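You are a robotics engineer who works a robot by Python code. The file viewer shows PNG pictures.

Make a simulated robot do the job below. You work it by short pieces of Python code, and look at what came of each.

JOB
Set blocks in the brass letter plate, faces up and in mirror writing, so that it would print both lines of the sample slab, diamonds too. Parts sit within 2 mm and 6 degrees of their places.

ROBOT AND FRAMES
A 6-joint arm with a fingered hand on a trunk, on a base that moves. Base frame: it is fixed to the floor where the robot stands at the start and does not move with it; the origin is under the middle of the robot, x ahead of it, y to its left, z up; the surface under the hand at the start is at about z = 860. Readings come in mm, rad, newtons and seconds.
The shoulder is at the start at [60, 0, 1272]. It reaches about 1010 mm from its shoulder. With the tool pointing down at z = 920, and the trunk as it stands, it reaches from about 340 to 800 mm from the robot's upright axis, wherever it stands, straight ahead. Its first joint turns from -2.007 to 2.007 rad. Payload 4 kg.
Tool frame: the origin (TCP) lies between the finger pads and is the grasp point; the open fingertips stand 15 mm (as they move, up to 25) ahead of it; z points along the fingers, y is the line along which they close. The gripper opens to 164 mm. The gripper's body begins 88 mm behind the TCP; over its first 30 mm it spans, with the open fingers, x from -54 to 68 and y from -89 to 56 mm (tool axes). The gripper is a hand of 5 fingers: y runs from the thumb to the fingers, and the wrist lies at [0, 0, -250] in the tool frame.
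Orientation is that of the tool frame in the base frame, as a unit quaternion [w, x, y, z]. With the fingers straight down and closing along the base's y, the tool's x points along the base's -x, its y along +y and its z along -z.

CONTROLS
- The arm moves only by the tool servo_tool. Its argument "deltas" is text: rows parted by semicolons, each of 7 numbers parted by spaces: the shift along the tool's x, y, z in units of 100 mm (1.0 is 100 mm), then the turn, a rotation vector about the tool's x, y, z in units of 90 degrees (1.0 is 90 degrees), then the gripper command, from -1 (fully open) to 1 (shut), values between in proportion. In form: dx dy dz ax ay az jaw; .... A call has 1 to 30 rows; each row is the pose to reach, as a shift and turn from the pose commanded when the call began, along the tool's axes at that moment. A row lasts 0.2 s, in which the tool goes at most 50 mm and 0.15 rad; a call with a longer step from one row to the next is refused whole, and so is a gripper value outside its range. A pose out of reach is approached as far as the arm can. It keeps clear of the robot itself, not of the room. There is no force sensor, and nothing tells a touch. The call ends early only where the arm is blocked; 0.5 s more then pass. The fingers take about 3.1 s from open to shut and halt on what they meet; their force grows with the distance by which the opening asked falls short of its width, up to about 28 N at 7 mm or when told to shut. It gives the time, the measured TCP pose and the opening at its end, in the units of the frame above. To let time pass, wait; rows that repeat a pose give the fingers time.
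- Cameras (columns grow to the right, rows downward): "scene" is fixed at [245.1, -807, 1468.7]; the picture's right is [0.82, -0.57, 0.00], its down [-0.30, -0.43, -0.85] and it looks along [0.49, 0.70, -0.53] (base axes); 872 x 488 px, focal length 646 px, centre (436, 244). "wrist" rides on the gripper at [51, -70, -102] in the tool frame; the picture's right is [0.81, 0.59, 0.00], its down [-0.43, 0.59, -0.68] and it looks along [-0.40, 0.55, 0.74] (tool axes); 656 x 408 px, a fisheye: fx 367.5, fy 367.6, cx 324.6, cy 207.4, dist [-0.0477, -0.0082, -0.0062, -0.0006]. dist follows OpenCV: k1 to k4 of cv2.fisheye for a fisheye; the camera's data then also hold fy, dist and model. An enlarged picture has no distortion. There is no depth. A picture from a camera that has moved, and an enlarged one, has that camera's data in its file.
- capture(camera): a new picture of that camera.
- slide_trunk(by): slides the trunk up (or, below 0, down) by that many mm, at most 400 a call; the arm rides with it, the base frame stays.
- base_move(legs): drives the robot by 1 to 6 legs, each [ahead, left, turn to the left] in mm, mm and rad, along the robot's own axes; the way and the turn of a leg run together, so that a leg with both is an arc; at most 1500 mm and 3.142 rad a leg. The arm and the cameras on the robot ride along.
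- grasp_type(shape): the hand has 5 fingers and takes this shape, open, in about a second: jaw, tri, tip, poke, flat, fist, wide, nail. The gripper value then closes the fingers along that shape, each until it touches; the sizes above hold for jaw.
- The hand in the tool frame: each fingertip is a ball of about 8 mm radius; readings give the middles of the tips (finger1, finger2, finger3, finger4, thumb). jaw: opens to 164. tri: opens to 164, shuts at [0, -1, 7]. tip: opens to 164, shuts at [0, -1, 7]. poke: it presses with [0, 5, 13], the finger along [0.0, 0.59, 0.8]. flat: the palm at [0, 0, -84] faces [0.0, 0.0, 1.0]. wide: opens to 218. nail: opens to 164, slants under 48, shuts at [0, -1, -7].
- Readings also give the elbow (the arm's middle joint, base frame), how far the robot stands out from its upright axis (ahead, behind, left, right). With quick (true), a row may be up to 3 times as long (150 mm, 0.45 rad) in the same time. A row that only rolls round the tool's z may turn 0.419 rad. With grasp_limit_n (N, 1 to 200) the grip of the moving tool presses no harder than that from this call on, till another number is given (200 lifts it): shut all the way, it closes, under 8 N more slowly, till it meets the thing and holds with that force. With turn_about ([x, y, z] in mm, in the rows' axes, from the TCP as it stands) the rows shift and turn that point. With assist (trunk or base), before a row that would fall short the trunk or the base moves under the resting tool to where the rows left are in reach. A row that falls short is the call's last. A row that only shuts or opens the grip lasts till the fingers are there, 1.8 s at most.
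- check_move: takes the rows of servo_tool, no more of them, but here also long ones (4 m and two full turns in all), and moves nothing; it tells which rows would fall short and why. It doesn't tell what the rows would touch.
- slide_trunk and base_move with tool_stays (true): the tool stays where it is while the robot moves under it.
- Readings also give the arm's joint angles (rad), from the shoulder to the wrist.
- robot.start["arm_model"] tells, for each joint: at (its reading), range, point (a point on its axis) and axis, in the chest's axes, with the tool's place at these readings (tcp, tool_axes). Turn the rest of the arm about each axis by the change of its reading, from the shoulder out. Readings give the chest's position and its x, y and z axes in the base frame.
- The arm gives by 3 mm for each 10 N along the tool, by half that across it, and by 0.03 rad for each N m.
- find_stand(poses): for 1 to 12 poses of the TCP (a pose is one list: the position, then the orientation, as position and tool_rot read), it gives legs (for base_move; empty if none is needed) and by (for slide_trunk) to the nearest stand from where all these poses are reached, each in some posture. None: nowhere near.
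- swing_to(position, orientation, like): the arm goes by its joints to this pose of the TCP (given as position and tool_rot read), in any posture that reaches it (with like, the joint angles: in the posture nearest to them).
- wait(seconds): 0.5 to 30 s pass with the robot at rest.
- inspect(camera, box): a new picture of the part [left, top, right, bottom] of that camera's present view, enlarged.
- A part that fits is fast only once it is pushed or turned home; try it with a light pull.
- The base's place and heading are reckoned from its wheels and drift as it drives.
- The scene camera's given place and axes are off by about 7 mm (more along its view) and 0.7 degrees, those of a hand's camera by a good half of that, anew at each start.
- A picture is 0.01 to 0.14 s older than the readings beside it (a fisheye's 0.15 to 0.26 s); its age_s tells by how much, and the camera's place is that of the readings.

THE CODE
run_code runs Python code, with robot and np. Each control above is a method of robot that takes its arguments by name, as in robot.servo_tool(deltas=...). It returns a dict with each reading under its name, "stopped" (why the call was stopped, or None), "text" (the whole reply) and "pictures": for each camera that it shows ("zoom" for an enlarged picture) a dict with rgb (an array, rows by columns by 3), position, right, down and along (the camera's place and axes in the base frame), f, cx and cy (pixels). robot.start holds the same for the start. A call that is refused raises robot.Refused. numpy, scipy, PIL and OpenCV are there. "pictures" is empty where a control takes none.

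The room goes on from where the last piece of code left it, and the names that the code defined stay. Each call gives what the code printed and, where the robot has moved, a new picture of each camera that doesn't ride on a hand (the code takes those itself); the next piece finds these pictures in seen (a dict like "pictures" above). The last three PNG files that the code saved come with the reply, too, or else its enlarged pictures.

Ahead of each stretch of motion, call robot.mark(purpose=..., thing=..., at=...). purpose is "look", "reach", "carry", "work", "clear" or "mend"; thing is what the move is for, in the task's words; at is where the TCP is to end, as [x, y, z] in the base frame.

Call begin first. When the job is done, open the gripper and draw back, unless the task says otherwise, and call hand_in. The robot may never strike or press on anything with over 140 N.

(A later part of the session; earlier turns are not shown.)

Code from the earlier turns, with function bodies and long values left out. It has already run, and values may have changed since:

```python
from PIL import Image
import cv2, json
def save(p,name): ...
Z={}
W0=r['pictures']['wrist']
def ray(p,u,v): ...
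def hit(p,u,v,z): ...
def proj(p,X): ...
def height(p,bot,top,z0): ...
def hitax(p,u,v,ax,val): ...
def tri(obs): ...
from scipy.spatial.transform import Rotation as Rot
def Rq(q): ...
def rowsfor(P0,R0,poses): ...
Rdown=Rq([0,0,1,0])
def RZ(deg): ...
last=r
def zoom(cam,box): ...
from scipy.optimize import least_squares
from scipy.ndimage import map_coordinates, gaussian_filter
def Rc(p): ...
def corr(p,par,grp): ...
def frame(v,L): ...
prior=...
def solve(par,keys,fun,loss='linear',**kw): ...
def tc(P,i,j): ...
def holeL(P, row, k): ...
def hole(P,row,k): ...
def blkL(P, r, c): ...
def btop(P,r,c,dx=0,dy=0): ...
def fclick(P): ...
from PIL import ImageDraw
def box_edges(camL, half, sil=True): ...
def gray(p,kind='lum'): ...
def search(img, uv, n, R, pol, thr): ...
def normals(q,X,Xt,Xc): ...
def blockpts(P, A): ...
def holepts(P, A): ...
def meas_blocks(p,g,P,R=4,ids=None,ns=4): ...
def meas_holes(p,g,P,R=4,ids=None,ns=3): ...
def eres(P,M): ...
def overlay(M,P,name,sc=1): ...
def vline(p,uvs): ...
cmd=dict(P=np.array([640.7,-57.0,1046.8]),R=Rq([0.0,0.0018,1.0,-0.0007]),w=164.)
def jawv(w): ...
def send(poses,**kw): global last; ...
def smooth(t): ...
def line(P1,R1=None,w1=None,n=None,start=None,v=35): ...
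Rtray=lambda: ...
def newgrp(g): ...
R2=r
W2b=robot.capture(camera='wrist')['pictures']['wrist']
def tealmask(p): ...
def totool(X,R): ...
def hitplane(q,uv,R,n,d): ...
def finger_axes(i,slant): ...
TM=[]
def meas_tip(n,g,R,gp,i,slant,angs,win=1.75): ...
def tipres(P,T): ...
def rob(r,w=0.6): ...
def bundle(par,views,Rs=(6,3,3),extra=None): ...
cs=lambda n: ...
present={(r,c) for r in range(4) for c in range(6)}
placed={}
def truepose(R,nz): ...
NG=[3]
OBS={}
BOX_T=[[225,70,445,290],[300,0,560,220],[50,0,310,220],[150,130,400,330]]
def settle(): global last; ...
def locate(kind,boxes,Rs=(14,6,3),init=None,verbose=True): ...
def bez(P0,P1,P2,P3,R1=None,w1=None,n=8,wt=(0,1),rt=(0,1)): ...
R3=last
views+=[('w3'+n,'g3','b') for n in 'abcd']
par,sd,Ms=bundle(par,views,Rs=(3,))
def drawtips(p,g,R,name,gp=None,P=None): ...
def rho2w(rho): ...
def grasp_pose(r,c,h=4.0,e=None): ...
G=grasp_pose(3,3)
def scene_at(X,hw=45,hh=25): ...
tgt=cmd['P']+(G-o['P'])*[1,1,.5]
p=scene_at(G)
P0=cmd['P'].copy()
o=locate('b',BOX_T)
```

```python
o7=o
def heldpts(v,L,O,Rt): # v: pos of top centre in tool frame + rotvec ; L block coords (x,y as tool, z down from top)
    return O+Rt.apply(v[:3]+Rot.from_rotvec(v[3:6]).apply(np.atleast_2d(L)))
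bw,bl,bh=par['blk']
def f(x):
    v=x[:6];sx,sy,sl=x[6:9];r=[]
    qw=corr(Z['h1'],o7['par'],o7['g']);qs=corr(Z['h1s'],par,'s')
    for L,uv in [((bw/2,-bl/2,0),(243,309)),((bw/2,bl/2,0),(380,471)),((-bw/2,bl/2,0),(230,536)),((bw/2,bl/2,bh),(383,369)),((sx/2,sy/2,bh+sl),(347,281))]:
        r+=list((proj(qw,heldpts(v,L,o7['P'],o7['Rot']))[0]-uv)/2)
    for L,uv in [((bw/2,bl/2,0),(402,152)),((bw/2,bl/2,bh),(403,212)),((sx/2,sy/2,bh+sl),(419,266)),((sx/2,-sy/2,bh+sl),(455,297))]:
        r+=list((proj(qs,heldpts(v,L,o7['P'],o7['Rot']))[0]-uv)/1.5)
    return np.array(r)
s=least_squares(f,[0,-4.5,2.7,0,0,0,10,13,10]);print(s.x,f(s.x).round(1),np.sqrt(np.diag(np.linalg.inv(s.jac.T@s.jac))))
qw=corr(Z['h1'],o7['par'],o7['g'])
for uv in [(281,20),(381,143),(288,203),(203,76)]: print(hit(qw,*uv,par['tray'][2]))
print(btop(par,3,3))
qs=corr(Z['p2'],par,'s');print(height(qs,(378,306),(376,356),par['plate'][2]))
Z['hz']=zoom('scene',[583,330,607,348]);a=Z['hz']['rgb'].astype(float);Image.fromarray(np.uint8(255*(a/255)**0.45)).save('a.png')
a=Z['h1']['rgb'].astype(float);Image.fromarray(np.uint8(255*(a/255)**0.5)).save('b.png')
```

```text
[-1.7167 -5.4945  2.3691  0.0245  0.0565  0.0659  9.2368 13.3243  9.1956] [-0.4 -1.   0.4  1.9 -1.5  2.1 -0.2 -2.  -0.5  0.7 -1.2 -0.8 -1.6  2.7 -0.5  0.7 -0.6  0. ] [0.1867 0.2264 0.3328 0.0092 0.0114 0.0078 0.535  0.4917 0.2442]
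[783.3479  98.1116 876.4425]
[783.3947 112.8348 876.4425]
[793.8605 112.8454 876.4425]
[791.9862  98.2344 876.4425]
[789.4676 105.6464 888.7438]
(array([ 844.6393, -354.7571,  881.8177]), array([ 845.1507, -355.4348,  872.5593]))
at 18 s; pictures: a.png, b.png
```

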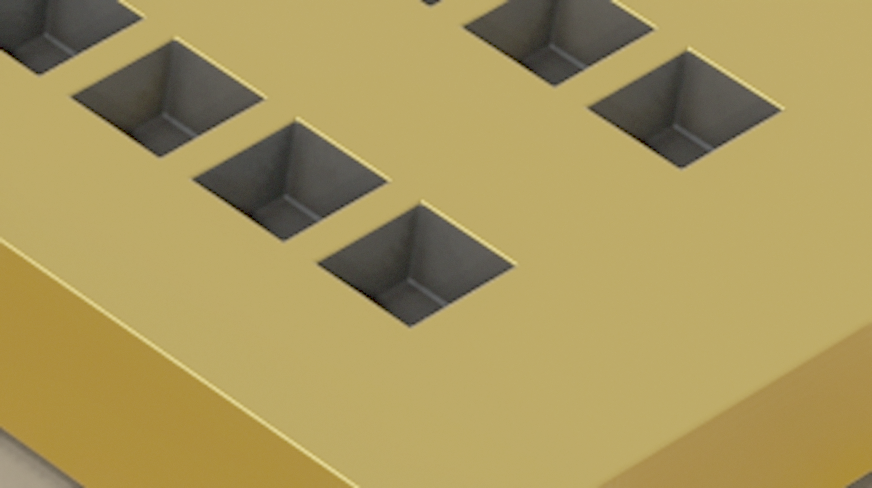

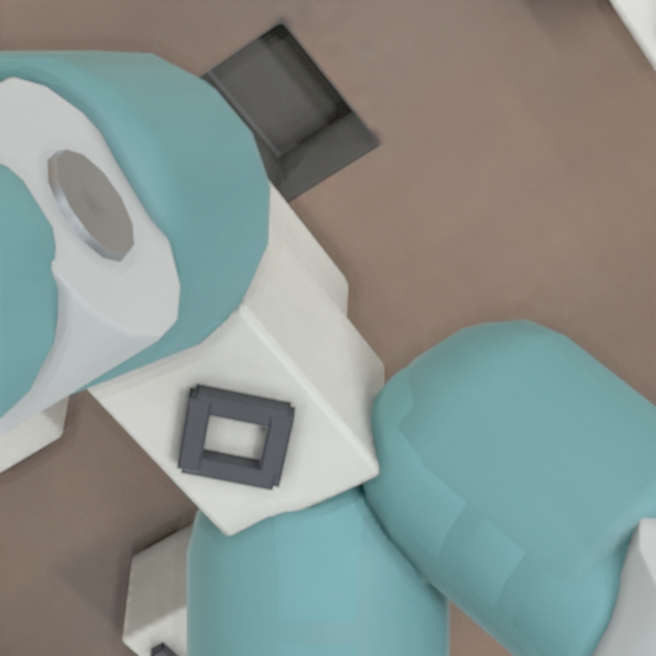

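```python
Rplate=lambda: Rot.from_euler('z',par['plate'][3]-np.pi/2)*Rdown
v0=s.x[:6].copy();SH=np.array([9.3,12.8,9.2])
def place_pose(row,k,v,gap):
    # tool pose that holds the block upright with its shank end 'gap' over the socket
    Rt=Rplate()*Rot.from_rotvec(v[3:6]).inv()
    top=hole(par,row,k)+[0,0,gap+par['blk'][2]+SH[2]]
    return top-Rt.apply(v[:3]),Rt
Hp,Hr=place_pose(1,9,v0,12);print(Hp,Hr.as_quat())
P0=cmd['P'].copy()
path=bez(P0,P0+[0,-60,50],Hp+[-15,40,60],Hp,Hr,0,n=18)
def chk(path):
    Ps=[cmd['P']]+[p[0] for p in path];Rs=[cmd['R']]+[p[1] for p in path]
    return max(np.linalg.norm(b-a) for a,b in zip(Ps,Ps[1:])),max((b*a.inv()).magnitude() for a,b in zip(Rs,Rs[1:]))
print(chk(path))
send(path);print(last['fingertips'])
settle();print(last['fingertips'],last['gripper_width'],last['position'],last['joint angles'])
Wp=robot.capture(camera='wrist')['pictures']['wrist'];save(Wp,'c.png')
Z['h2']=zoom('wrist',[255,85,395,235]);save(Z['h2'],'a.png')
Z['h2s']=scene_at(hole(par,1,9)+[0,0,18],40,22);save(Z['h2s'],'b.png')
```

```text
[ 839.7447 -226.0125  917.7097] [ 0.6743  0.7379 -0.011   0.0288]
(np.float64(36.1086920750223), 0.12200552586821618)
t 21.5 pos [838.0, -228.6, 917.9] dP [-1.7 -2.6  0.2] dR [-0.0008  0.0083  0.0032] w 16.4 stopped None
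[[96.5, -30.7, 1.1], [7.3, 8.1, 6.8], [-6.5, 10.0, 6.1], [-96.6, -31.0, 2.3], [0.0, -19.9, 6.2]]
[[96.5, -30.7, 1.1], [7.3, 8.1, 6.8], [-6.5, 10.0, 6.1], [-96.6, -31.0, 2.3], [0.0, -19.9, 6.2]] 16.4 [837.8, -228.5, 918.1] [0.201, 0.942, 0.0, 1.23, -0.063, 0.934, -0.26]
at 22 s; pictures: scene, c.png, a.png, b.png
```

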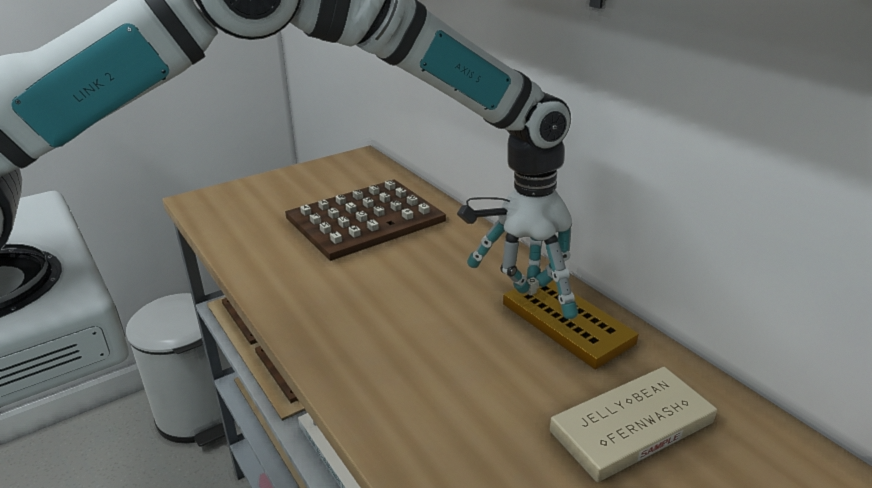

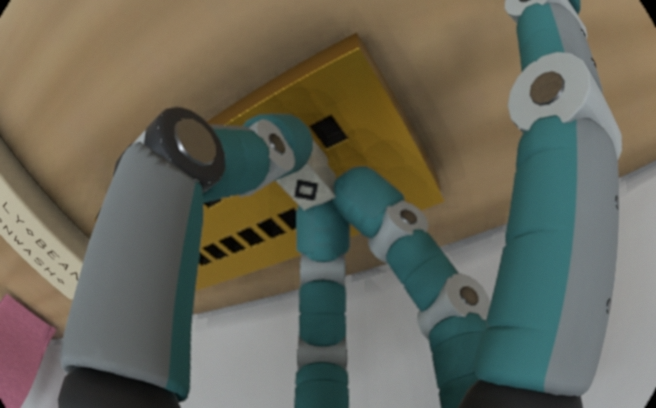

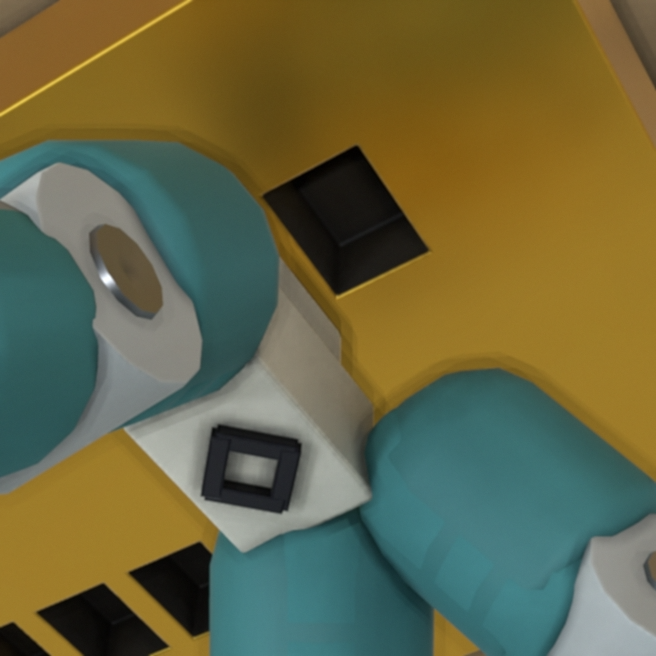

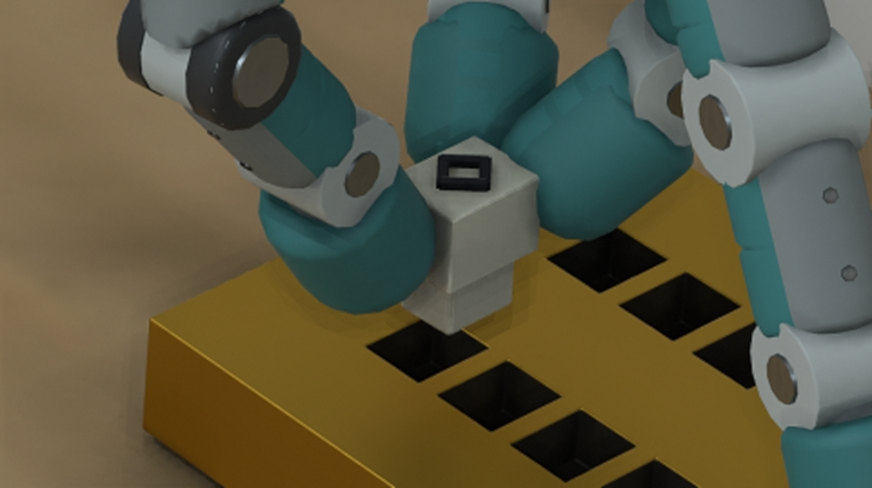

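```python
def minch(p):
    if '_min' not in p: p['_min']=gaussian_filter(p['rgb'].astype(float).min(2),0.7)
    return p['_min']
par['sh']=np.array([9.3,12.8,9.2]);prior['sh']=(par['sh'].copy(),np.ones(3))
par['pout']=np.array([45,45,94,94.]);prior['pout']=(par['pout'].copy(),np.ones(4)*3)
def heldL(P,A): # A: part,ux,uy,uz  (block frame: z down from top)
    h=np.where(A[:,:1]==0,P['blk'][None]/2,P['sh'][None]/2);z0=np.where(A[:,0]==0,P['blk'][2]/2,P['blk'][2]+P['sh'][2]/2)
    L=A[:,1:]*h;L[:,2]+=z0;return L
def heldframe(P,g,R):
    O,Rt=truepose(R,P[g]);v=P['v'+g];return O+Rt.apply(v[:3]),Rt*Rot.from_rotvec(v[3:])
def hullmask(q,shape,pts_list,dil=0):
    m=np.zeros(shape,np.uint8)
    for X in pts_list:
        if ((X-q['position'])@q['along']).min()<20: continue
        uv=proj(q,X)
        if np.abs(uv).max()>2e4: continue
        cv2.fillConvexPoly(m,cv2.convexHull(np.int32(np.round(uv))),1)
    if dil: m=cv2.dilate(m,cv2.getStructuringElement(cv2.MORPH_ELLIPSE,(2*dil+1,2*dil+1)))
    return m
CORN=np.array([[i,j,k] for i in(-1,1) for j in(-1,1) for k in(-1,1)],float)
def placedpts(P,A): # row,k,ux,uy,uz
    L=np.stack([(0.5-A[:,0])*P['pdim'][1]+A[:,2]*P['blk'][1]/2,(A[:,1]-4.5)*P['pdim'][0]+A[:,3]*P['blk'][0]/2,(A[:,4]+1)*P['blk'][2]/2],1)
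    return frame(P['plate'],L)
def others(P,kind):
    if kind=='b': return [blockpts(P,np.c_[np.tile([r,c],(8,1)),CORN]) for r,c in present]
    return [placedpts(P,np.c_[np.tile([r,k],(8,1)),CORN]) for r,k in placed]
def samp(img,uv): return map_coordinates(img,[uv[:,1],uv[:,0]],order=1,mode='nearest')
def whitish(p):
    if '_wh' not in p:
        a=gaussian_filter(p['rgb'].astype(float),(0.7,0.7,0));p['_wh']=((a.min(2)/(a.max(2)+1)>0.66)&(a.min(2)>55)).astype(float)
    return p['_wh']
def meas_held(p,cam,g,R,P,Rmm,oth):
    q=corr(p,P,cam);O,Rb=heldframe(P,g,R);camL=Rb.inv().apply(q['position']-O)
    ppm=q['f']/((O-q['position'])@q['along']);Rp=max(3,int(round(Rmm*ppm)))
    A=[];At=[];Ac=[]
    for part,half,z0 in[(0,P['blk']/2,P['blk'][2]/2),(1,P['sh']/2,P['blk'][2]+P['sh'][2]/2)]:
        for a,b in box_edges(camL-[0,0,z0],half):
            for t in np.linspace(.08,.92,int(np.linalg.norm((b-a)*half)*1.1)):
                A.append([part,*(a+(b-a)*t)]);At.append([part,*(a+(b-a)*(t+.01))]);Ac.append([part,0,0,0])
    A,At,Ac=map(np.array,(A,At,Ac))
    def f(P,A,g=g,R=R):
        O,Rb=heldframe(P,g,R);return O+Rb.apply(heldL(P,A))
    uv,n=normals(q,f(P,A),f(P,At),f(P,Ac));sh=p['rgb'].shape[:2]
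    mh=hullmask(q,sh,[f(P,np.c_[np.zeros(8),CORN])],3);ms=hullmask(q,sh,[f(P,np.c_[np.ones(8),CORN])],3)
    keep=np.where(A[:,0]==0,samp(ms.astype(float),uv),samp(mh.astype(float),uv))<.5
    m,ok=search(minch(p),uv,n,Rp,1,5)
    mo=hullmask(q,sh,oth,int(0.7*ppm)+2).astype(float)
    ok&=keep&(samp(mo,m)<.5)&(samp(mo,uv)<.5)&(samp(whitish(p),m-3.5*n)>.5)
    return dict(p=p,g=cam,f=f,A=A[ok],m=m[ok],n=n[ok],ppm=ppm,Rp=Rp)
def outpts(P,A): # side,t
    a=P['pout'];s=A[:,0].astype(int);t=A[:,1]
    x=np.choose(s,[-a[0]+0*t,a[1]+0*t,t*42,t*42]);y=np.choose(s,[t*90,t*90,-a[2]+0*t,a[3]+0*t])
    return frame(P['plate'],np.stack([x,y,0*x],1))
def brass(p):
    if '_br' not in p:
        a=gaussian_filter(p['rgb'].astype(float),(0.7,0.7,0));p['_br']=((a[...,2]/(a[...,0]+1)<0.42)&(a[...,1]>a[...,0]*0.62)&(a[...,0]>45)).astype(float)
    return p['_br']
def meas_holes2(p,g,P,R,ids,oth,ns=5):
    M=meas_holes(p,g,P,R,ids=ids,ns=ns);q=corr(p,P,g)
    mo=hullmask(q,p['rgb'].shape[:2],oth,6).astype(float);dark=gray(p,'green')
    ok=(samp(brass(p),M['m']+4*M['n'])>.5)&(samp(dark,M['m']-3*M['n'])<0.6*samp(dark,M['m']+4*M['n']))&(samp(mo,M['m'])<.5)
    for k in 'Amn': M[k]=M[k][ok]
    return M
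ALLH={(r,k) for r in range(2) for k in range(10)}
BOX_P=[[255,70,415,250],[190,170,320,290]]
def measure_plate(v,row,k,init=None,save_=True,Rs=(2.5,1.5,.8,.45,.35),free=()):
    g='g%d'%NG[0];NG[0]+=1;R=last
    pw=[zoom('wrist',b) for b in BOX_P];ps=scene_at(hole(par,row,k)+[0,0,15],38,21)
    P=dict(par);P[g]=np.zeros(6) if init is None else init.copy();prior[g]=(np.zeros(6),np.array([2,2,2,.003,.003,.003]))
    P['v'+g]=v.copy();prior['v'+g]=(v.copy(),np.array([2,2,2,.08,.08,.08]))
    oth=others(P,'h');ids=ALLH-set(placed)
    for Rm in Rs:
        Mh=[meas_holes2(p,g,P,max(3,int(Rm*p['f']/170)),ids,oth) for p in pw];Mh=[M for M in Mh if len(M['A'])]
        Mb=[meas_held(pw[0],g,g,R,P,Rm,oth),meas_held(ps,'s',g,R,P,Rm,oth)];Mb=[M for M in Mb if len(M['A'])]
        P,sd,s=solve(P,[g,'v'+g,*free],lambda P:np.concatenate([rob(eres(P,M)/max(.8,.25*Rm*M['p']['f']/170)) for M in Mh]+[rob(eres(P,M)/max(.8,.25*M['Rp'])) for M in Mb]))
    O,Rb=heldframe(P,g,R);Pt,Rt=truepose(R,P[g])
    end=O+Rb.apply([0,0,P['blk'][2]+P['sh'][2]]);err=end-hole(P,row,k);rerr=(Rb*Rplate().inv()).as_rotvec()
    o=dict(g=g,R=R,par=P,Mh=Mh,Mb=Mb,v=P['v'+g],nz=P[g],P=Pt,Rot=Rt,end=end,err=err,rerr=rerr,Rb=Rb,cP=cmd['P'].copy(),cR=cmd['R'],pw=pw,ps=ps,sd=sd,ids=ids,oth=oth);OBS[g]=o
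    print(g,'n',[len(M['A']) for M in Mh+Mb],'med',[float(np.median(np.abs(eres(P,M))).round(2)) for M in Mh+Mb],'v',o['v'][:3].round(2),np.degrees(o['v'][3:]).round(1))
    print('   end err',err.round(2),'rot deg',np.degrees(rerr).round(1),'true-cmd',(Pt-cmd['P']).round(2),(Rt*cmd['R'].inv()).as_rotvec().round(4))
    if save_: show_plate(o)
    return o
def show_plate(o,name='a.png'):
    ims=[]
    for p in (o['pw'][0],o['ps']):
        im=Image.fromarray(p['rgb']);d=ImageDraw.Draw(im)
        for M in o['Mh']+o['Mb']:
            if M['p'] is p:
                for u,v in M['m']: d.ellipse([u-1,v-1,u+1,v+1],fill=(255,0,0))
                for u,v in proj(corr(p,o['par'],M['g']),M['f'](o['par'],M['A'])): d.ellipse([u-1,v-1,u+1,v+1],fill=(0,255,0))
        ims.append(im)
    ims[1]=ims[1].crop((180,0,700,488)).resize((699,656))
    W=Image.new('RGB',(ims[0].width+ims[1].width,656));W.paste(ims[0],(0,0));W.paste(ims[1],(ims[0].width,0));W.save(name)
o=measure_plate(v0,1,9,free=('sh',));print(o['par']['sh'],o['sd']['sh'],o['sd']['v'+o['g']],o['nz'])
```

```text
g8 n [66, 106, 66, 69] med [0.18, 0.14, 0.21, 0.26] v [-2.24 -3.35  2.59] [1.9 1.3 3.2]
   end err [-2.77 -7.32 12.94] rot deg [-2.1  0.8  0.7] true-cmd [-4.65 -6.19  0.84] [-0.0016  0.0071  0.0027]
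[ 9.9955 12.5926  8.9982] [0.1638 0.1522 0.104 ] [0.1052 0.139  0.1748 0.0082 0.0034 0.0054] [-2.8021 -3.5971  0.3188 -0.0007 -0.0012 -0.0005]
at 22 s; pictures: a.png
```

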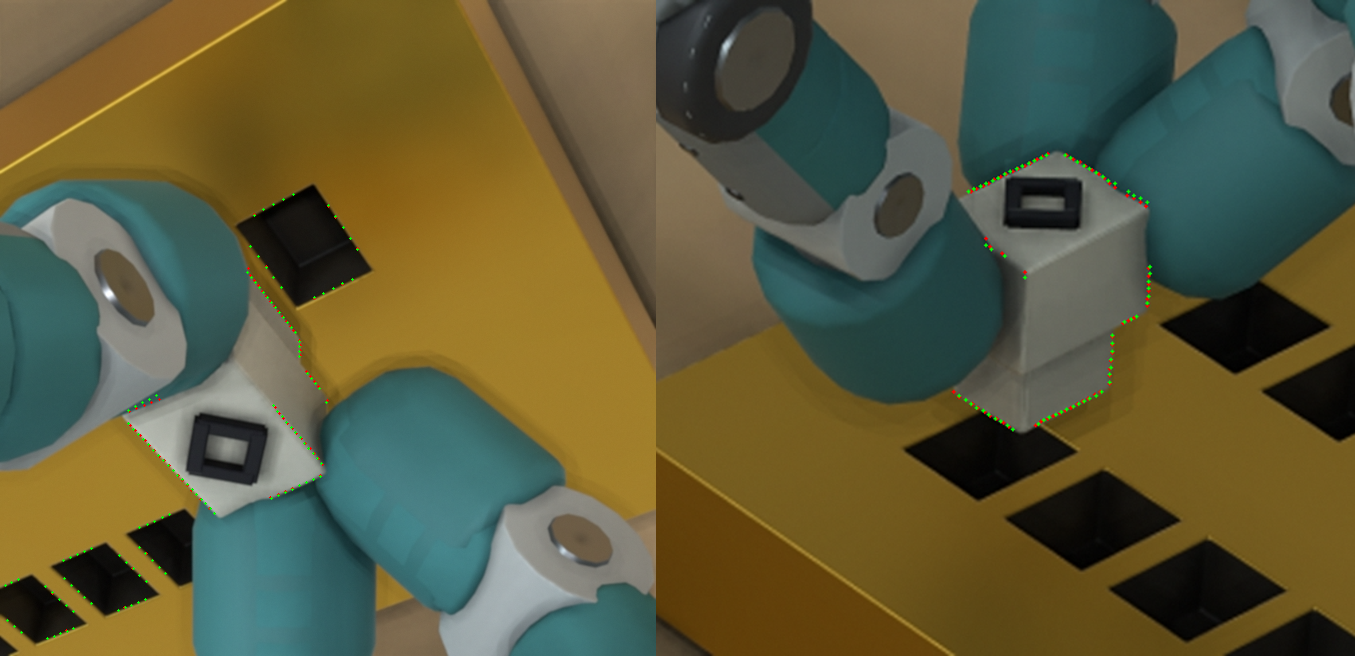

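```python
def box_edges(camL,half,sil=True):
    vis={(ax,s):int(s*camL[ax]>half[ax]) for ax in range(3) for s in(-1,1)}
    E=[]
    for ax in range(3):
        o=[i for i in range(3) if i!=ax]
        for s0 in(-1,1):
            for s1 in(-1,1):
                n=vis[(o[0],s0)]+vis[(o[1],s1)]
                if n==1 or (n==2 and not sil):
                    a=np.zeros(3);a[o[0]]=s0;a[o[1]]=s1;b=a.copy();a[ax]=-1;b[ax]=1;E.append((a,b))
    return E
o8=o
Z['sp1']=zoom('scene',[560,305,640,355])
views=[v for v in views if v[0] not in('plate','w1c','tray')]+[('w1c','g1','h')]
P=dict(o8['par']);g=o8['g'];prior[g]=(np.zeros(6),np.array([1.5,1.5,1,.002,.002,.002]))
for it in range(2):
    Ms=[(meas_blocks if k=='b' else meas_holes)(Z[n],gg,P,3) for n,gg,k in views]
    Mh=[meas_holes2(p,g,P,4,ALLH,[]) for p in o8['pw']]+[meas_holes2(o8['ps'],'s',P,3,ALLH,[])]
    Mb=[meas_held(o8['pw'][0],g,g,o8['R'],P,.4,[]),meas_held(o8['ps'],'s',g,o8['R'],P,.4,[])]
    keys=[k for k in P if k not in('tdim','pout')]
    P,sd,s=solve(P,keys,lambda P:np.concatenate([rob(eres(P,M)/0.8) for M in Ms+Mh+Mb]+[tipres(P,T)/0.6 for T in TM]))
for k in keys: print(k,P[k],sd[k])
print([(v[0],np.median(np.abs(eres(P,M))).round(2),np.median(eres(P,M)).round(2)) for v,M in zip(views,Ms)])
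print([(np.median(np.abs(eres(P,M))).round(2),np.median(eres(P,M)).round(2)) for M in Mh+Mb])
par={k:v for k,v in P.items() if k not in(g,'v'+g)}
o=measure_plate(P['v'+g],1,9,init=P[g],Rs=(.8,.45,.35),free=('sh',));print(o['par']['sh'],o['sd']['sh'],o['sd']['v'+o['g']],o['nz'])
```

```text
sc [ 0.6415 -4.2649 -8.3527  0.0065  0.0057  0.0063] [1.5409 0.5783 1.6213 0.0004 0.0013 0.0008]
wc [ 2.4593 -2.4478  6.6759  0.005   0.0017 -0.0014] [0.2048 0.2714 0.5284 0.0008 0.0013 0.0012]
g0 [-3.0161  0.2864  0.201  -0.0002  0.0003  0.0013] [0.5501 0.6298 0.4947 0.0013 0.0011 0.001 ]
g1 [ 0.6454  0.0035 -0.0156 -0.0023 -0.0028 -0.0011] [0.3152 0.3223 0.2743 0.0009 0.0009 0.0009]
tray [771.3009 169.4583 876.2654  -0.0123] [0.3943 0.4767 0.4955 0.0014]
grid [38.195  42.2182 -0.     -0.    ] [0.0542 0.0615 0.001  0.001 ]
blk [13.4664 17.8402 12.5615] [0.0279 0.0371 0.0369]
plate [ 854.8192 -293.5364  881.5829    0.0253] [0.6871 0.6675 0.5138 0.0015]
pdim [14.6738 36.1593 13.8387 10.925 ] [0.0229 0.0669 0.0381 0.0327]
g2 [ 0.3923 -0.3628  0.2977  0.0006 -0.0004  0.0001] [0.2834 0.2899 0.2417 0.001  0.0009 0.0009]
tipv [ 1.5342  1.7972  8.4887 -0.7635 -2.0708] [0.6591 0.671  0.8002 0.6529 0.1857]
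thv [ 0.412  -0.4749  0.1341  0.5321 -0.1774] [0.6424 0.6371 0.6051 0.7484 0.239 ]
g3 [-0.7481  0.576  -0.4351 -0.0005  0.0019  0.    ] [0.2619 0.2636 0.2559 0.0009 0.0008 0.0009]
sh [ 9.7003 12.4656  8.9569] [0.1738 0.143  0.114 ]
g8 [-2.3733 -3.1356  0.3391 -0.0005 -0.0007 -0.0002] [0.5993 0.7457 0.3795 0.0013 0.0015 0.0012]
vg8 [-2.4742 -3.3333  2.7515  0.0113  0.0301  0.0512] [0.2807 0.4034 0.4234 0.0088 0.0047 0.0061]
[('t1', np.float64(0.14), np.float64(0.13)), ('t2', np.float64(0.16), np.float64(0.13)), ('w0', np.float64(0.2), np.float64(-0.14)), ('w1a', np.float64(0.13), np.float64(-0.02)), ('w1b', np.float64(0.15), np.float64(-0.07)), ('p1', np.float64(0.08), np.float64(-0.07)), ('p2', np.float64(0.1), np.float64(-0.09)), ('w2a', np.float64(0.15), np.float64(-0.05)), ('w2b', np.float64(0.23), np.float64(-0.12)), ('w2c', np.float64(0.3), np.float64(-0.25)), ('w2d', np.float64(0.13), np.float64(-0.04)), ('w3a', np.float64(0.19), np.float64(0.09)), ('w3b', np.float64(0.21), np.float64(-0.1)), ('w3c', np.float64(0.19), np.float64(-0.07)), ('w3d', np.float64(0.15), np.float64(0.0)), ('w1c', np.float64(0.42), np.float64(0.42))]
[(np.float64(0.15), np.float64(0.13)), (np.float64(0.08), np.float64(0.08)), (np.float64(0.21), np.float64(-0.21)), (np.float64(0.1), np.float64(0.05)), (np.float64(0.14), np.float64(0.04))]
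g9 n [66, 106, 49, 67] med [0.15, 0.08, 0.1, 0.14] v [-2.49 -3.3   2.78] [0.7 1.7 2.9]
   end err [-2.49 -7.23 12.79] rot deg [-1.5 -0.3  1. ] true-cmd [-4.29 -5.68  0.84] [-0.001   0.0075  0.0031]
[ 9.7139 12.4527  8.954 ] [0.1734 0.14   0.1111] [0.1324 0.1501 0.1903 0.0088 0.0046 0.0059] [-2.4261 -3.1683  0.3805 -0.0002 -0.0008 -0.    ]
at 22 s; pictures: a.png
```

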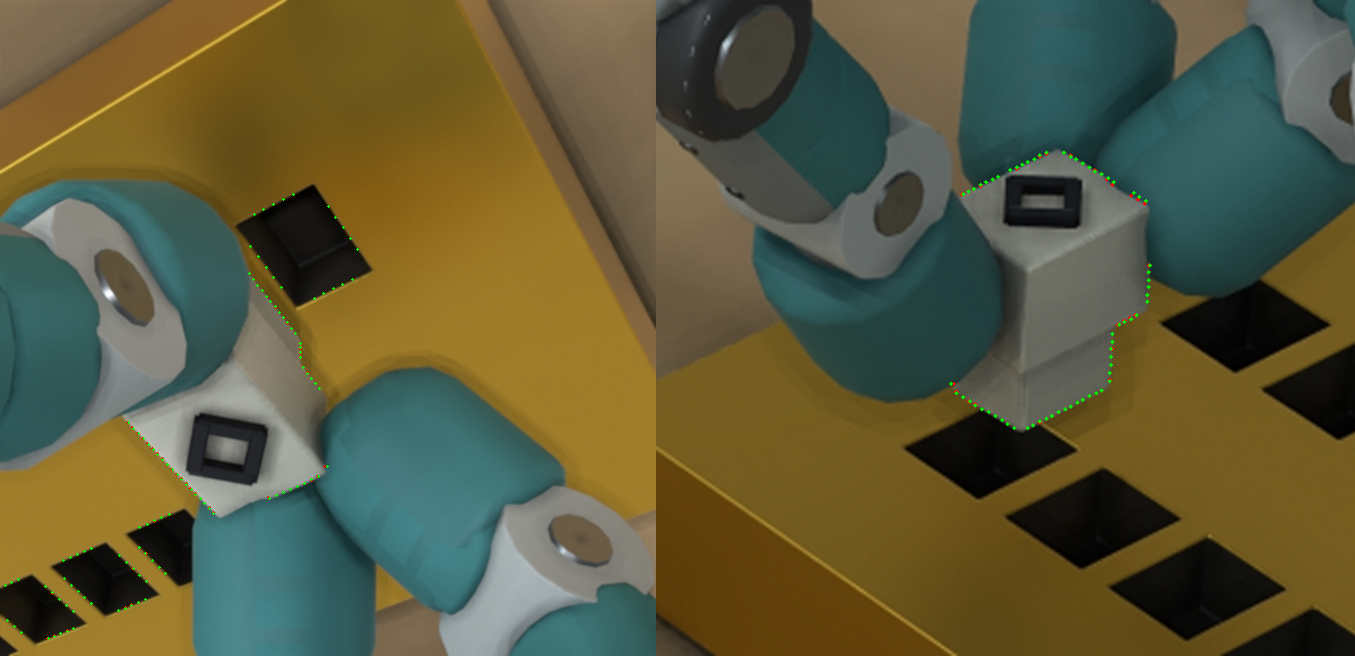

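```python
SH=par['sh']
def place_pose(row,k,v,gap):
    Rt=Rplate()*Rot.from_rotvec(v[3:6]).inv()
    top=hole(par,row,k)+[0,0,gap+par['blk'][2]+par['sh'][2]]
    return top-Rt.apply(v[:3]),Rt
def aim(o,row,k,gap,rg=1.0):
    dR=Rot.from_rotvec(-o['rerr']*rg)
    Pd=hole(par,row,k)+[0,0,gap]-dR.apply(o['end']-o['P'])
    return cmd['P']+(Pd-o['P']),dR*cmd['R']
Pn,Rn=aim(o,1,9,2.5)
P0=cmd['P'].copy()
send(bez(P0,P0+(Pn-P0)*[.9,.9,.1],Pn+[0,0,5],Pn,Rn,0,n=4,rt=(0,.7)))
settle();print(last['fingertips'],last['gripper_width'],last['joint angles'])
o=measure_plate(o['v'],1,9,init=o['nz'])
```

```text
t 23.1 pos [839.9, -221.1, 909.0] dP [-2.5 -1.6  1.5] dR [-0.005   0.0028  0.0066] w 16.3 stopped None
[[96.5, -30.7, 1.1], [7.3, 8.1, 6.8], [-6.5, 10.0, 6.1], [-96.6, -31.0, 2.3], [0.0, -19.9, 6.2]] 16.3 [0.199, 0.967, 0.0, 1.215, -0.033, 0.934, -0.262]
g10 n [47, 123, 49, 68] med [0.13, 0.1, 0.1, 0.29] v [-2.22 -4.63  5.37] [0.5 1.9 3.3]
   end err [-0.58  0.38  2.12] rot deg [-0.  -0.5 -0.2] true-cmd [-3.77 -5.33  3.09] [-0.0052  0.0023  0.0078]
at 24 s; pictures: scene, a.png
```

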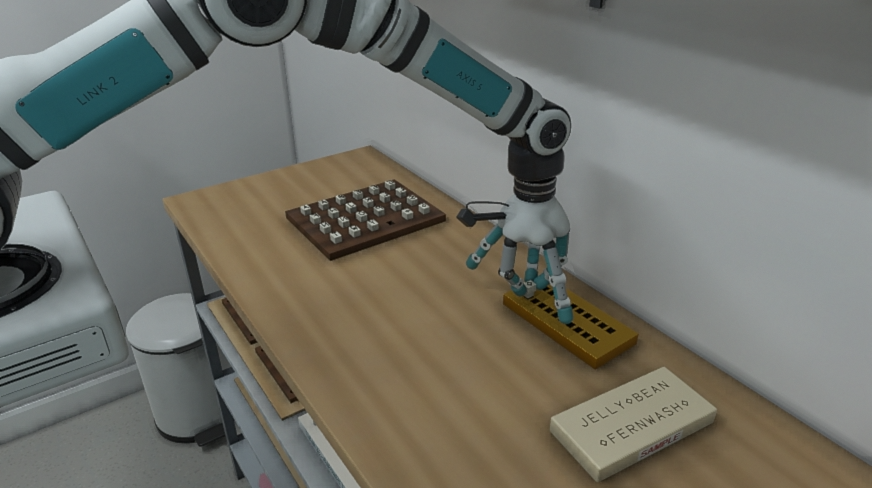

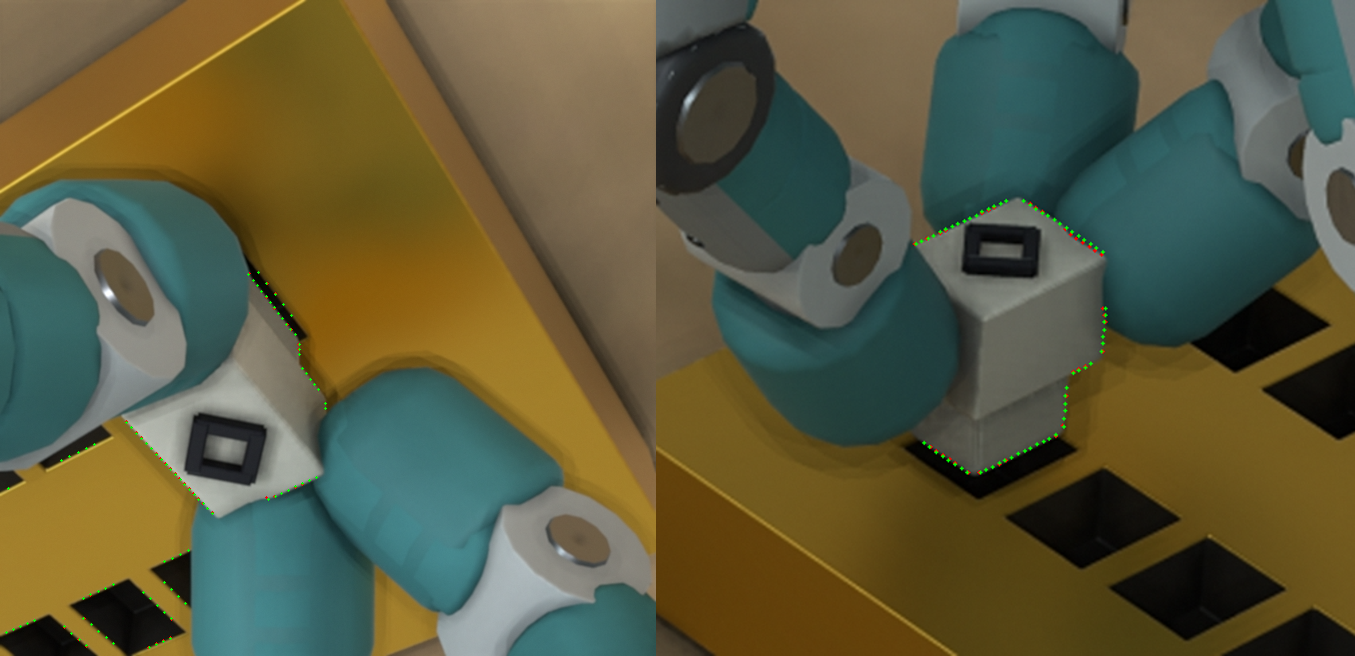

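```python
for k,oo in OBS.items():
    ps=oo.get('pw') or oo['ps']
    print(k,oo['R']['position'],[totool(p['position'],oo['R']).round(1) for p in ps], (Rq(oo['R']['tool_rot']).inv()*Rot.from_matrix(Rc(ps[0]))).as_rotvec().round(4))
print(totool(W0['position'],robot.start),totool(W2b['position'],R2))
p=robot.capture(camera='wrist')['pictures']['wrist'];print(totool(p['position'],last),o['nz'],o['sd']['v'+o['g']],o['sd'][o['g']])
```

```text
g3 [787.8, 107.1, 907.4] [array([  49.6,  -70.8, -102.2]), array([  49.6,  -70.8, -102.2]), array([  49.6,  -70.8, -102.2]), array([  49.6,  -70.8, -102.2])] [-0.7193 -0.2343  0.597 ]
g4 [790.7, 109.6, 890.9] [array([  50.4,  -71.3, -103.2]), array([  50.4,  -71.3, -103.2]), array([  50.4,  -71.3, -103.2]), array([  50.4,  -71.3, -103.2])] [-0.7182 -0.2311  0.5991]
g5 [788.9, 111.0, 892.3] [array([  50.5,  -70. , -101.8]), array([  50.5,  -70. , -101.8]), array([  50.5,  -70. , -101.8]), array([  50.5,  -70. , -101.8])] [-0.7191 -0.2323  0.5987]
g6 [788.9, 111.7, 891.9] [array([  50.9,  -70.6, -101.9]), array([  50.9,  -70.6, -101.9]), array([  50.9,  -70.6, -101.9]), array([  50.9,  -70.6, -101.9])] [-0.7195 -0.2339  0.598 ]
g7 [788.8, 110.7, 921.0] [array([  50.6,  -71.1, -102.6]), array([  50.6,  -71.1, -102.6]), array([  50.6,  -71.1, -102.6]), array([  50.6,  -71.1, -102.6])] [-0.7193 -0.2331  0.5977]
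g8 [837.8, -228.5, 918.1] [array([  50.2,  -69.2, -102.5]), array([  50.2,  -69.2, -102.5])] [-0.7198 -0.2351  0.5979]
g9 [837.8, -228.5, 918.1] [array([  50.2,  -69.2, -102.5]), array([  50.2,  -69.2, -102.5])] [-0.7198 -0.2351  0.5979]
g10 [839.9, -221.1, 909.2] [array([  50.2,  -70.2, -100.2]), array([  50.2,  -70.2, -100.2])] [-0.7174 -0.2325  0.6   ]
[  50.8561  -72.0019 -102.7   ] [  51.3611  -70.2214 -101.8   ]
[  50.2346  -70.2334 -100.2074] [-1.3445 -3.7846  1.3357 -0.0002 -0.0005  0.0011] [0.1395 0.1613 0.2059 0.0066 0.004  0.0057] [0.2291 0.1837 0.2937 0.0013 0.0015 0.001 ]
at 24 s; pictures: none, as the robot has not moved
```

```python
MOUNT_P=totool(Z['w3a']['position'],R3);MOUNT_R=Rq(R3['tool_rot']).inv().as_matrix()@Rc(Z['w3a']);CAMT=MOUNT_P.copy()
def zoom(cam,box):
    p=robot.inspect(camera=cam,box=[float(x) for x in box])['pictures']['zoom']
    if cam=='wrist':
        p=dict(p);Rt=Rq(last['tool_rot']);p['position']=np.array(last['position'])+Rt.apply(MOUNT_P)
        p['right'],p['down'],p['along']=(Rt.as_matrix()@MOUNT_R).T
    return p
o=measure_plate(np.r_[-3.1,-4.9,3.1,o['v'][3:]],1,9,init=o['nz']+[.6,.6,2,0,0,0],save_=False)
Pn,Rn=aim(o,1,9,-4.0,rg=0)
P0=cmd['P'].copy();d=Pn-P0;print(d)
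send([(P0+d*[1,1,.12],Rn,0),(P0+d*[1,1,.4],Rn,0),(P0+d*[1,1,.75],Rn,0),(Pn,Rn,0)])
settle();print(last['fingertips'],last['gripper_width'],last['joint angles'])
o=measure_plate(o['v'],1,9,init=o['nz'],Rs=(1.5,.8,.45,.35))
```

```text
g11 n [13, 12, 49, 24] med [1.6, 1.5, 0.14, 0.13] v [-2.7  -5.45  2.56] [0.5 1.4 3.4]
   end err [1.85 3.62 6.01] rot deg [-0.5 -0.5 -0.3] true-cmd [-0.52 -1.47  4.17] [-0.0038  0.0021  0.0064]
[ -1.8481  -3.6231 -10.0072]
t 24.9 pos [838.8, -224.2, 899.1] dP [-1.8 -1.1  1.6] dR [-0.005   0.0028  0.0066] w 17.2 stopped None
[[90.7, -28.6, 5.4], [4.7, 5.4, 3.8], [-6.1, 8.9, 4.6], [-90.9, -29.3, 5.0], [-0.1, -18.0, 5.3]] 16.7 [0.202, 0.983, 0.0, 1.213, -0.033, 0.922, -0.264]
g12 n [13, 61, 10, 35] med [0.05, 0.19, 0.41, 0.29] v [-0.91 -5.23 -0.88] [ 4.2 -2.6  8.9]
   end err [-0.44 -1.74 -3.09] rot deg [-4.5  2.9 -6. ] true-cmd [ 0.38 -3.68  1.61] [-0.0031  0.0027  0.0061]
at 25 s; pictures: scene, a.png
```

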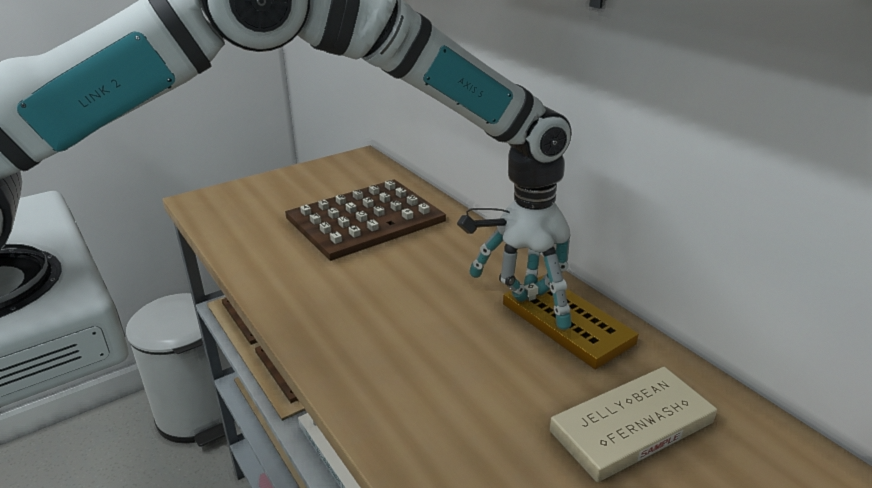

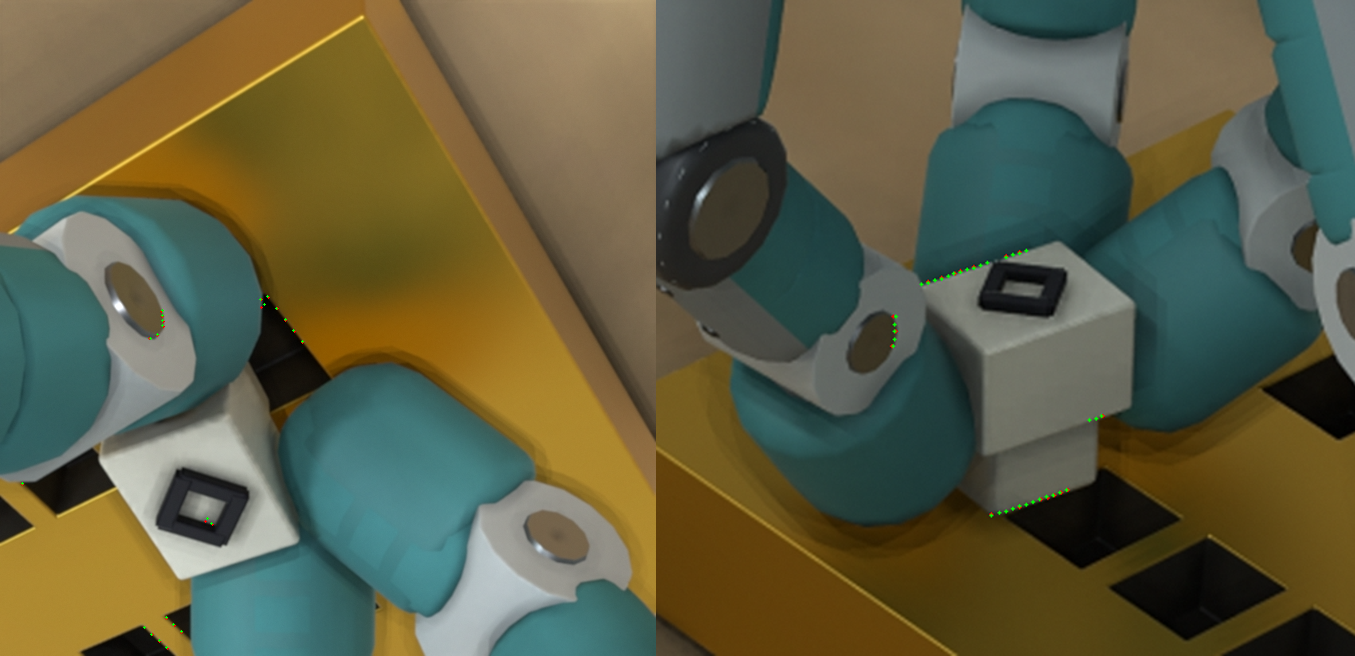

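```python
ob=o
def c2s(X,Y): return ((X-656)/1.3443+180,Y/1.3443)
bw,bl,bh=par['blk'];sx,sy,sl=par['sh']
g=ob['g'];P=dict(ob['par']);P[g]=np.array([-2,-4,-.5,0,0,0.])
def fc(P):
    O,Rb=heldframe(P,g,ob['R']);qw=corr(ob['pw'][0],P,g);qs=corr(ob['ps'],P,'s');r=[]
    for L,uv in [((bw/2,bl/2,0),(299,541)),((-bw/2,bl/2,0),(180,578)),((-bw/2,-bl/2,0),(100,457))]: r+=list((proj(qw,O+Rb.apply(L))[0]-uv)/2)
    for L,uv in [((bw/2,-bl/2,0),(917,284)),((bw/2,bl/2,0),(1058,242)),((-bw/2,bl/2,0),(1134,302)),((-bw/2,-bl/2,0),(985,353)),((-bw/2,-bl/2,bh),(982,455)),((-bw/2,bl/2,bh),(1131,407)),((-sx/2,-sy/2,bh+sl),(993,515)),((-sx/2,sy/2,bh+sl),(1096,481))]:
        r+=list((proj(qs,O+Rb.apply(L))[0]-c2s(*uv))/1.5)
    for A,uv in [((1,9,1,1),(332,379)),((1,8,1,-1),(57,516))]: r+=list((proj(qw,holepts(P,np.array([A],float)))[0]-uv)/2)
    return np.array(r)
prior['v'+g]=(np.zeros(6),np.array([20,20,20,1,1,1.]));prior[g]=(np.zeros(6),np.array([3,3,3,.003,.003,.003]))
P,sd,s=solve(P,[g,'v'+g],fc);print(P[g],P['v'+g],fc(P).round(1))
o=measure_plate(P['v'+g],1,9,init=P[g],Rs=(1.0,.6,.45,.35));print(o['nz'])
```

```text
[ 12.0199  -6.6996 -15.037    0.0093   0.0051   0.0051] [  2.0258 -12.5619 -16.1786   0.0134  -0.0462   0.2585] [  9.5   4.8   0.    7.5  -4.6  -1.3  -3.4   2.7   1.2   1.    0.2   1.7  -1.   -0.6  -1.2   1.6  -0.4   2.2  -1.6   1.1  -0.7   1.7 -18.7   2.4
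  15.  -15. ]
g13 n [5, 29, 29, 68] med [0.11, 0.11, 0.08, 0.24] v [-1.93 -8.08 -9.65] [ 1.2 -2.7 13.7]
   end err [ 4.47  0.22 -5.36] rot deg [ -4.4  -0.1 -10.5] true-cmd [ 7.14 -0.71 -9.39] [-0.0019  0.0035  0.0077]
[  9.0355  -0.1144 -10.9131   0.0031   0.0007   0.0011]
at 25 s; pictures: a.png
```

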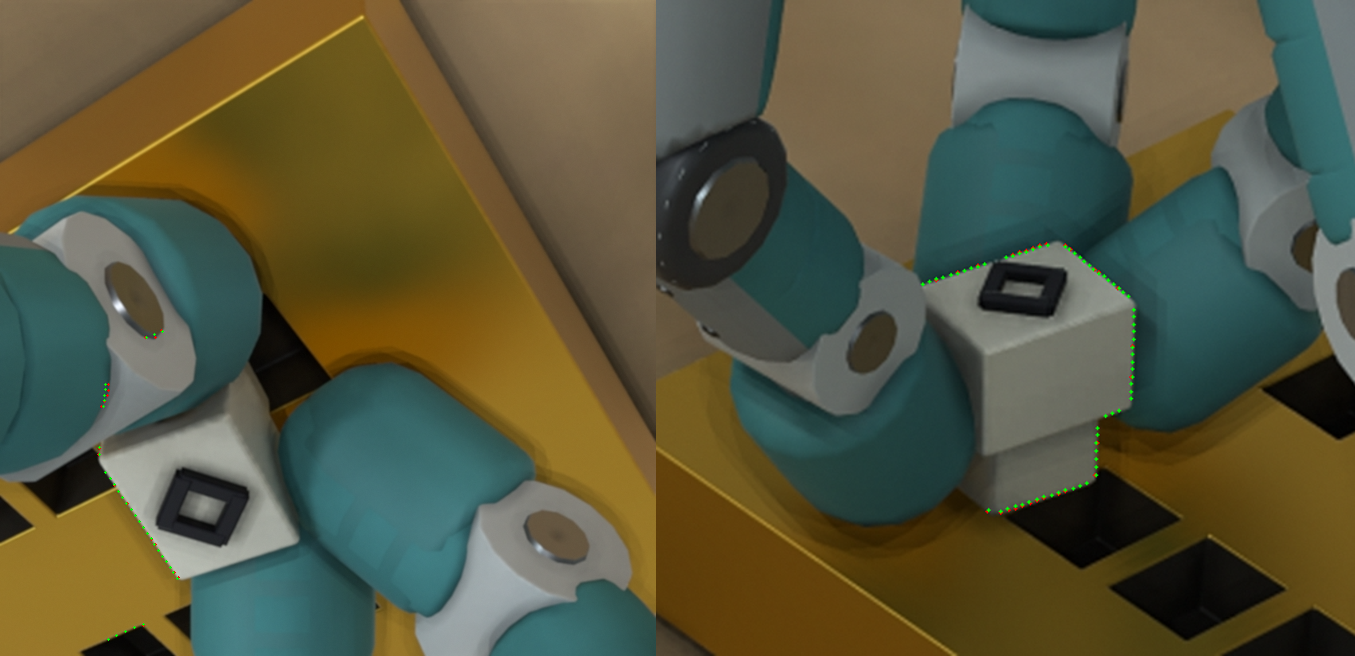

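```python
P=dict(ob['par']);P[g]=np.array([-2,-4,-.5,0,0,0.])
def fc(P):
    O,Rb=heldframe(P,g,ob['R']);qw=corr(ob['pw'][0],P,g);qs=corr(ob['ps'],P,'s');r=[]
    for L,uv in [((bw/2,bl/2,0),(299,541)),((-bw/2,bl/2,0),(180,578)),((-bw/2,-bl/2,0),(100,457))]: r+=list((proj(qw,O+Rb.apply(L))[0]-uv)/2)
    for L,uv in [((bw/2,-bl/2,0),(917,284)),((bw/2,bl/2,0),(1058,242)),((-bw/2,bl/2,0),(1134,302)),((-bw/2,-bl/2,0),(985,353)),((-bw/2,-bl/2,bh),(982,455)),((-bw/2,bl/2,bh),(1131,407)),((-sx/2,-sy/2,bh+sl),(993,515)),((-sx/2,sy/2,bh+sl),(1096,481))]:
        r+=list((proj(qs,O+Rb.apply(L))[0]-c2s(*uv))/1.5)
    for A,uv in [((1,9,1,1),(332,379)),((1,7,1,-1),(57,516))]: r+=list((proj(qw,holepts(P,np.array([A],float)))[0]-uv)/2)
    return np.array(r)
prior['v'+g]=(np.zeros(6),np.array([20,20,20,1,1,1.]));prior[g]=(np.zeros(6),np.array([3,3,3,.003,.003,.003]))
P,sd,s=solve(P,[g,'v'+g],fc);print(P[g],P['v'+g],fc(P).round(1))
o=measure_plate(P['v'+g],1,9,init=P[g],Rs=(1.0,.6,.45,.35));print(o['nz'])
def toplate(X): return Rot.from_euler('z',-par['plate'][3]).apply(X-par['plate'][:3])
o9=OBS['g9'];q=corr(o9['pw'][0],o9['par'],'g9')
print([toplate(hit(q,*uv,par['plate'][2])) for uv in [(0,169),(286,0),(456,0),(655,368)]])
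q=corr(o['pw'][0],o['par'],o['g']);print([toplate(hit(q,*uv,par['plate'][2])) for uv in [(80,194),(364,16),(655,520)]])
q=corr(Z['plate'],par,'s');print([toplate(hit(q,*uv,par['plate'][2])) for uv in [(555,416),(741,307),(322,43),(140,129)]])
```

```text
[-0.5671 -2.4947  0.5837  0.0007  0.0013 -0.001 ] [-5.4582 -4.8556 -3.9404  0.0095 -0.0229  0.2389] [ 0.3  0.2  0.1  0.2 -0.   0.7 -3.1  1.5  1.4 -1.4  1.3  0.2  0.2 -0.9 -0.1  1.   0.5  0.5 -0.8  0.1 -0.1 -0.1 -0.3  0.1 -0.2 -1.4]
g14 n [31, 128, 43, 68] med [0.13, 0.1, 0.09, 0.09] v [-5.28 -5.29 -4.59] [ 0.4 -1.7 13.4]
   end err [-1.72 -5.71  0.75] rot deg [ -3.4  -1.  -10.3] true-cmd [-2.53 -3.72  1.65] [-0.003   0.0026  0.006 ]
[-0.6323 -2.8856  0.0145  0.002  -0.0002 -0.0006]
[array([-45.1997,  41.2002,   0.    ]), array([-44.7794,  80.1641,   0.    ]), array([-35.7037,  95.2259,   0.    ]), array([20.5922, 95.6628,  0.    ])]
[array([-44.5875,  62.4486,   0.    ]), array([-44.9287,  95.3364,   0.    ]), array([28.6385, 93.919 ,  0.    ])]
[array([-44.6876, -95.0748,   0.    ]), array([ 43.9897, -96.1239,   0.    ]), array([44.9577, 94.8595,  0.    ]), array([-45.2431,  95.0325,   0.    ])]
at 25 s; pictures: a.png
```

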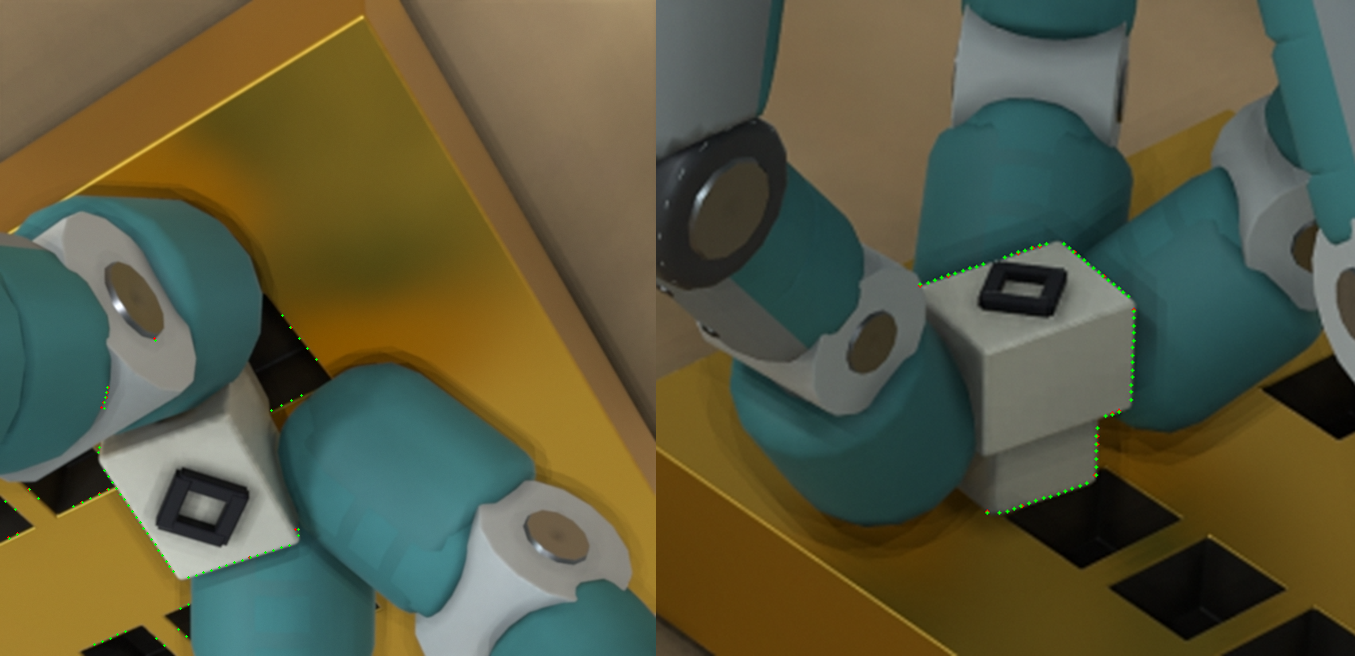

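```python
def tipsW(P,R): return P+R.apply(last['fingertips'])
print((tipsW(o['P'],o['Rot'])-[0,0,8+par['plate'][2]]).round(1))
def aim(o,row,k,gap,rg=1.0):
    dR=Rot.from_rotvec(-o['rerr']*rg)
    Pd=hole(par,row,k)+[0,0,gap]-dR.apply(o['end']-o['P'])
    return cmd['P']+(Pd-o['P']),dR*cmd['R']
Pn,Rn=aim(o,1,9,2.5,rg=np.array([.5,1,1]))
print(Pn-cmd['P'],(tipsW(o['P']+Pn-cmd['P'],Rn*cmd['R'].inv()*o['Rot'])-[0,0,8+par['plate'][2]]).round(1))
robot.mark(purpose='mend',thing='diamond block',at=Pn.tolist())
P0=cmd['P'].copy();oprev=o
send(bez(P0,P0+[0,0,8],Pn+[0,0,5],Pn,Rn,0,n=6,rt=(.2,.9)))
settle();print(last['fingertips'],last['gripper_width'],last['joint angles'])
o=measure_plate(o['v'],1,9,init=o['nz'])
```

```text
[[ 802.6 -138.9    0.7]
 [ 843.1 -221.8    5.7]
 [ 847.5 -232.4    5.3]
 [ 816.1 -319.9    7.1]
 [ 820.2 -228.5    4. ]]
[0.7372 5.9592 1.8886] [[ 787.9 -140.5    5.9]
 [ 842.8 -214.9    7.7]
 [ 849.  -224.5    6.9]
 [ 833.8 -316.2    6.3]
 [ 821.4 -225.6    6.1]]
t 26.9 pos [838.0, -218.2, 900.4] dP [-3.3 -1.   1. ] dR [ 0.0002  0.0056 -0.0019] w 17.2 stopped None
[[89.6, -28.6, 5.1], [4.7, 5.4, 3.8], [-7.1, 8.9, 4.5], [-89.1, -29.4, 4.8], [0.3, -17.3, 4.7]] 17.2 [0.206, 0.993, 0.0, 1.189, 0.007, 0.958, -0.466]
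g15 n [27, 91, 53, 67] med [0.08, 0.1, 0.16, 0.19] v [-5.75 -5.91 -4.24] [-0.4  0.9 13.6]
   end err [-1.42  0.25  1.12] rot deg [ 1.2 -0.3 -0.7] true-cmd [-3.47 -3.98  0.65] [ 0.0011  0.0066 -0.0018]
at 27 s; pictures: scene, a.png
```

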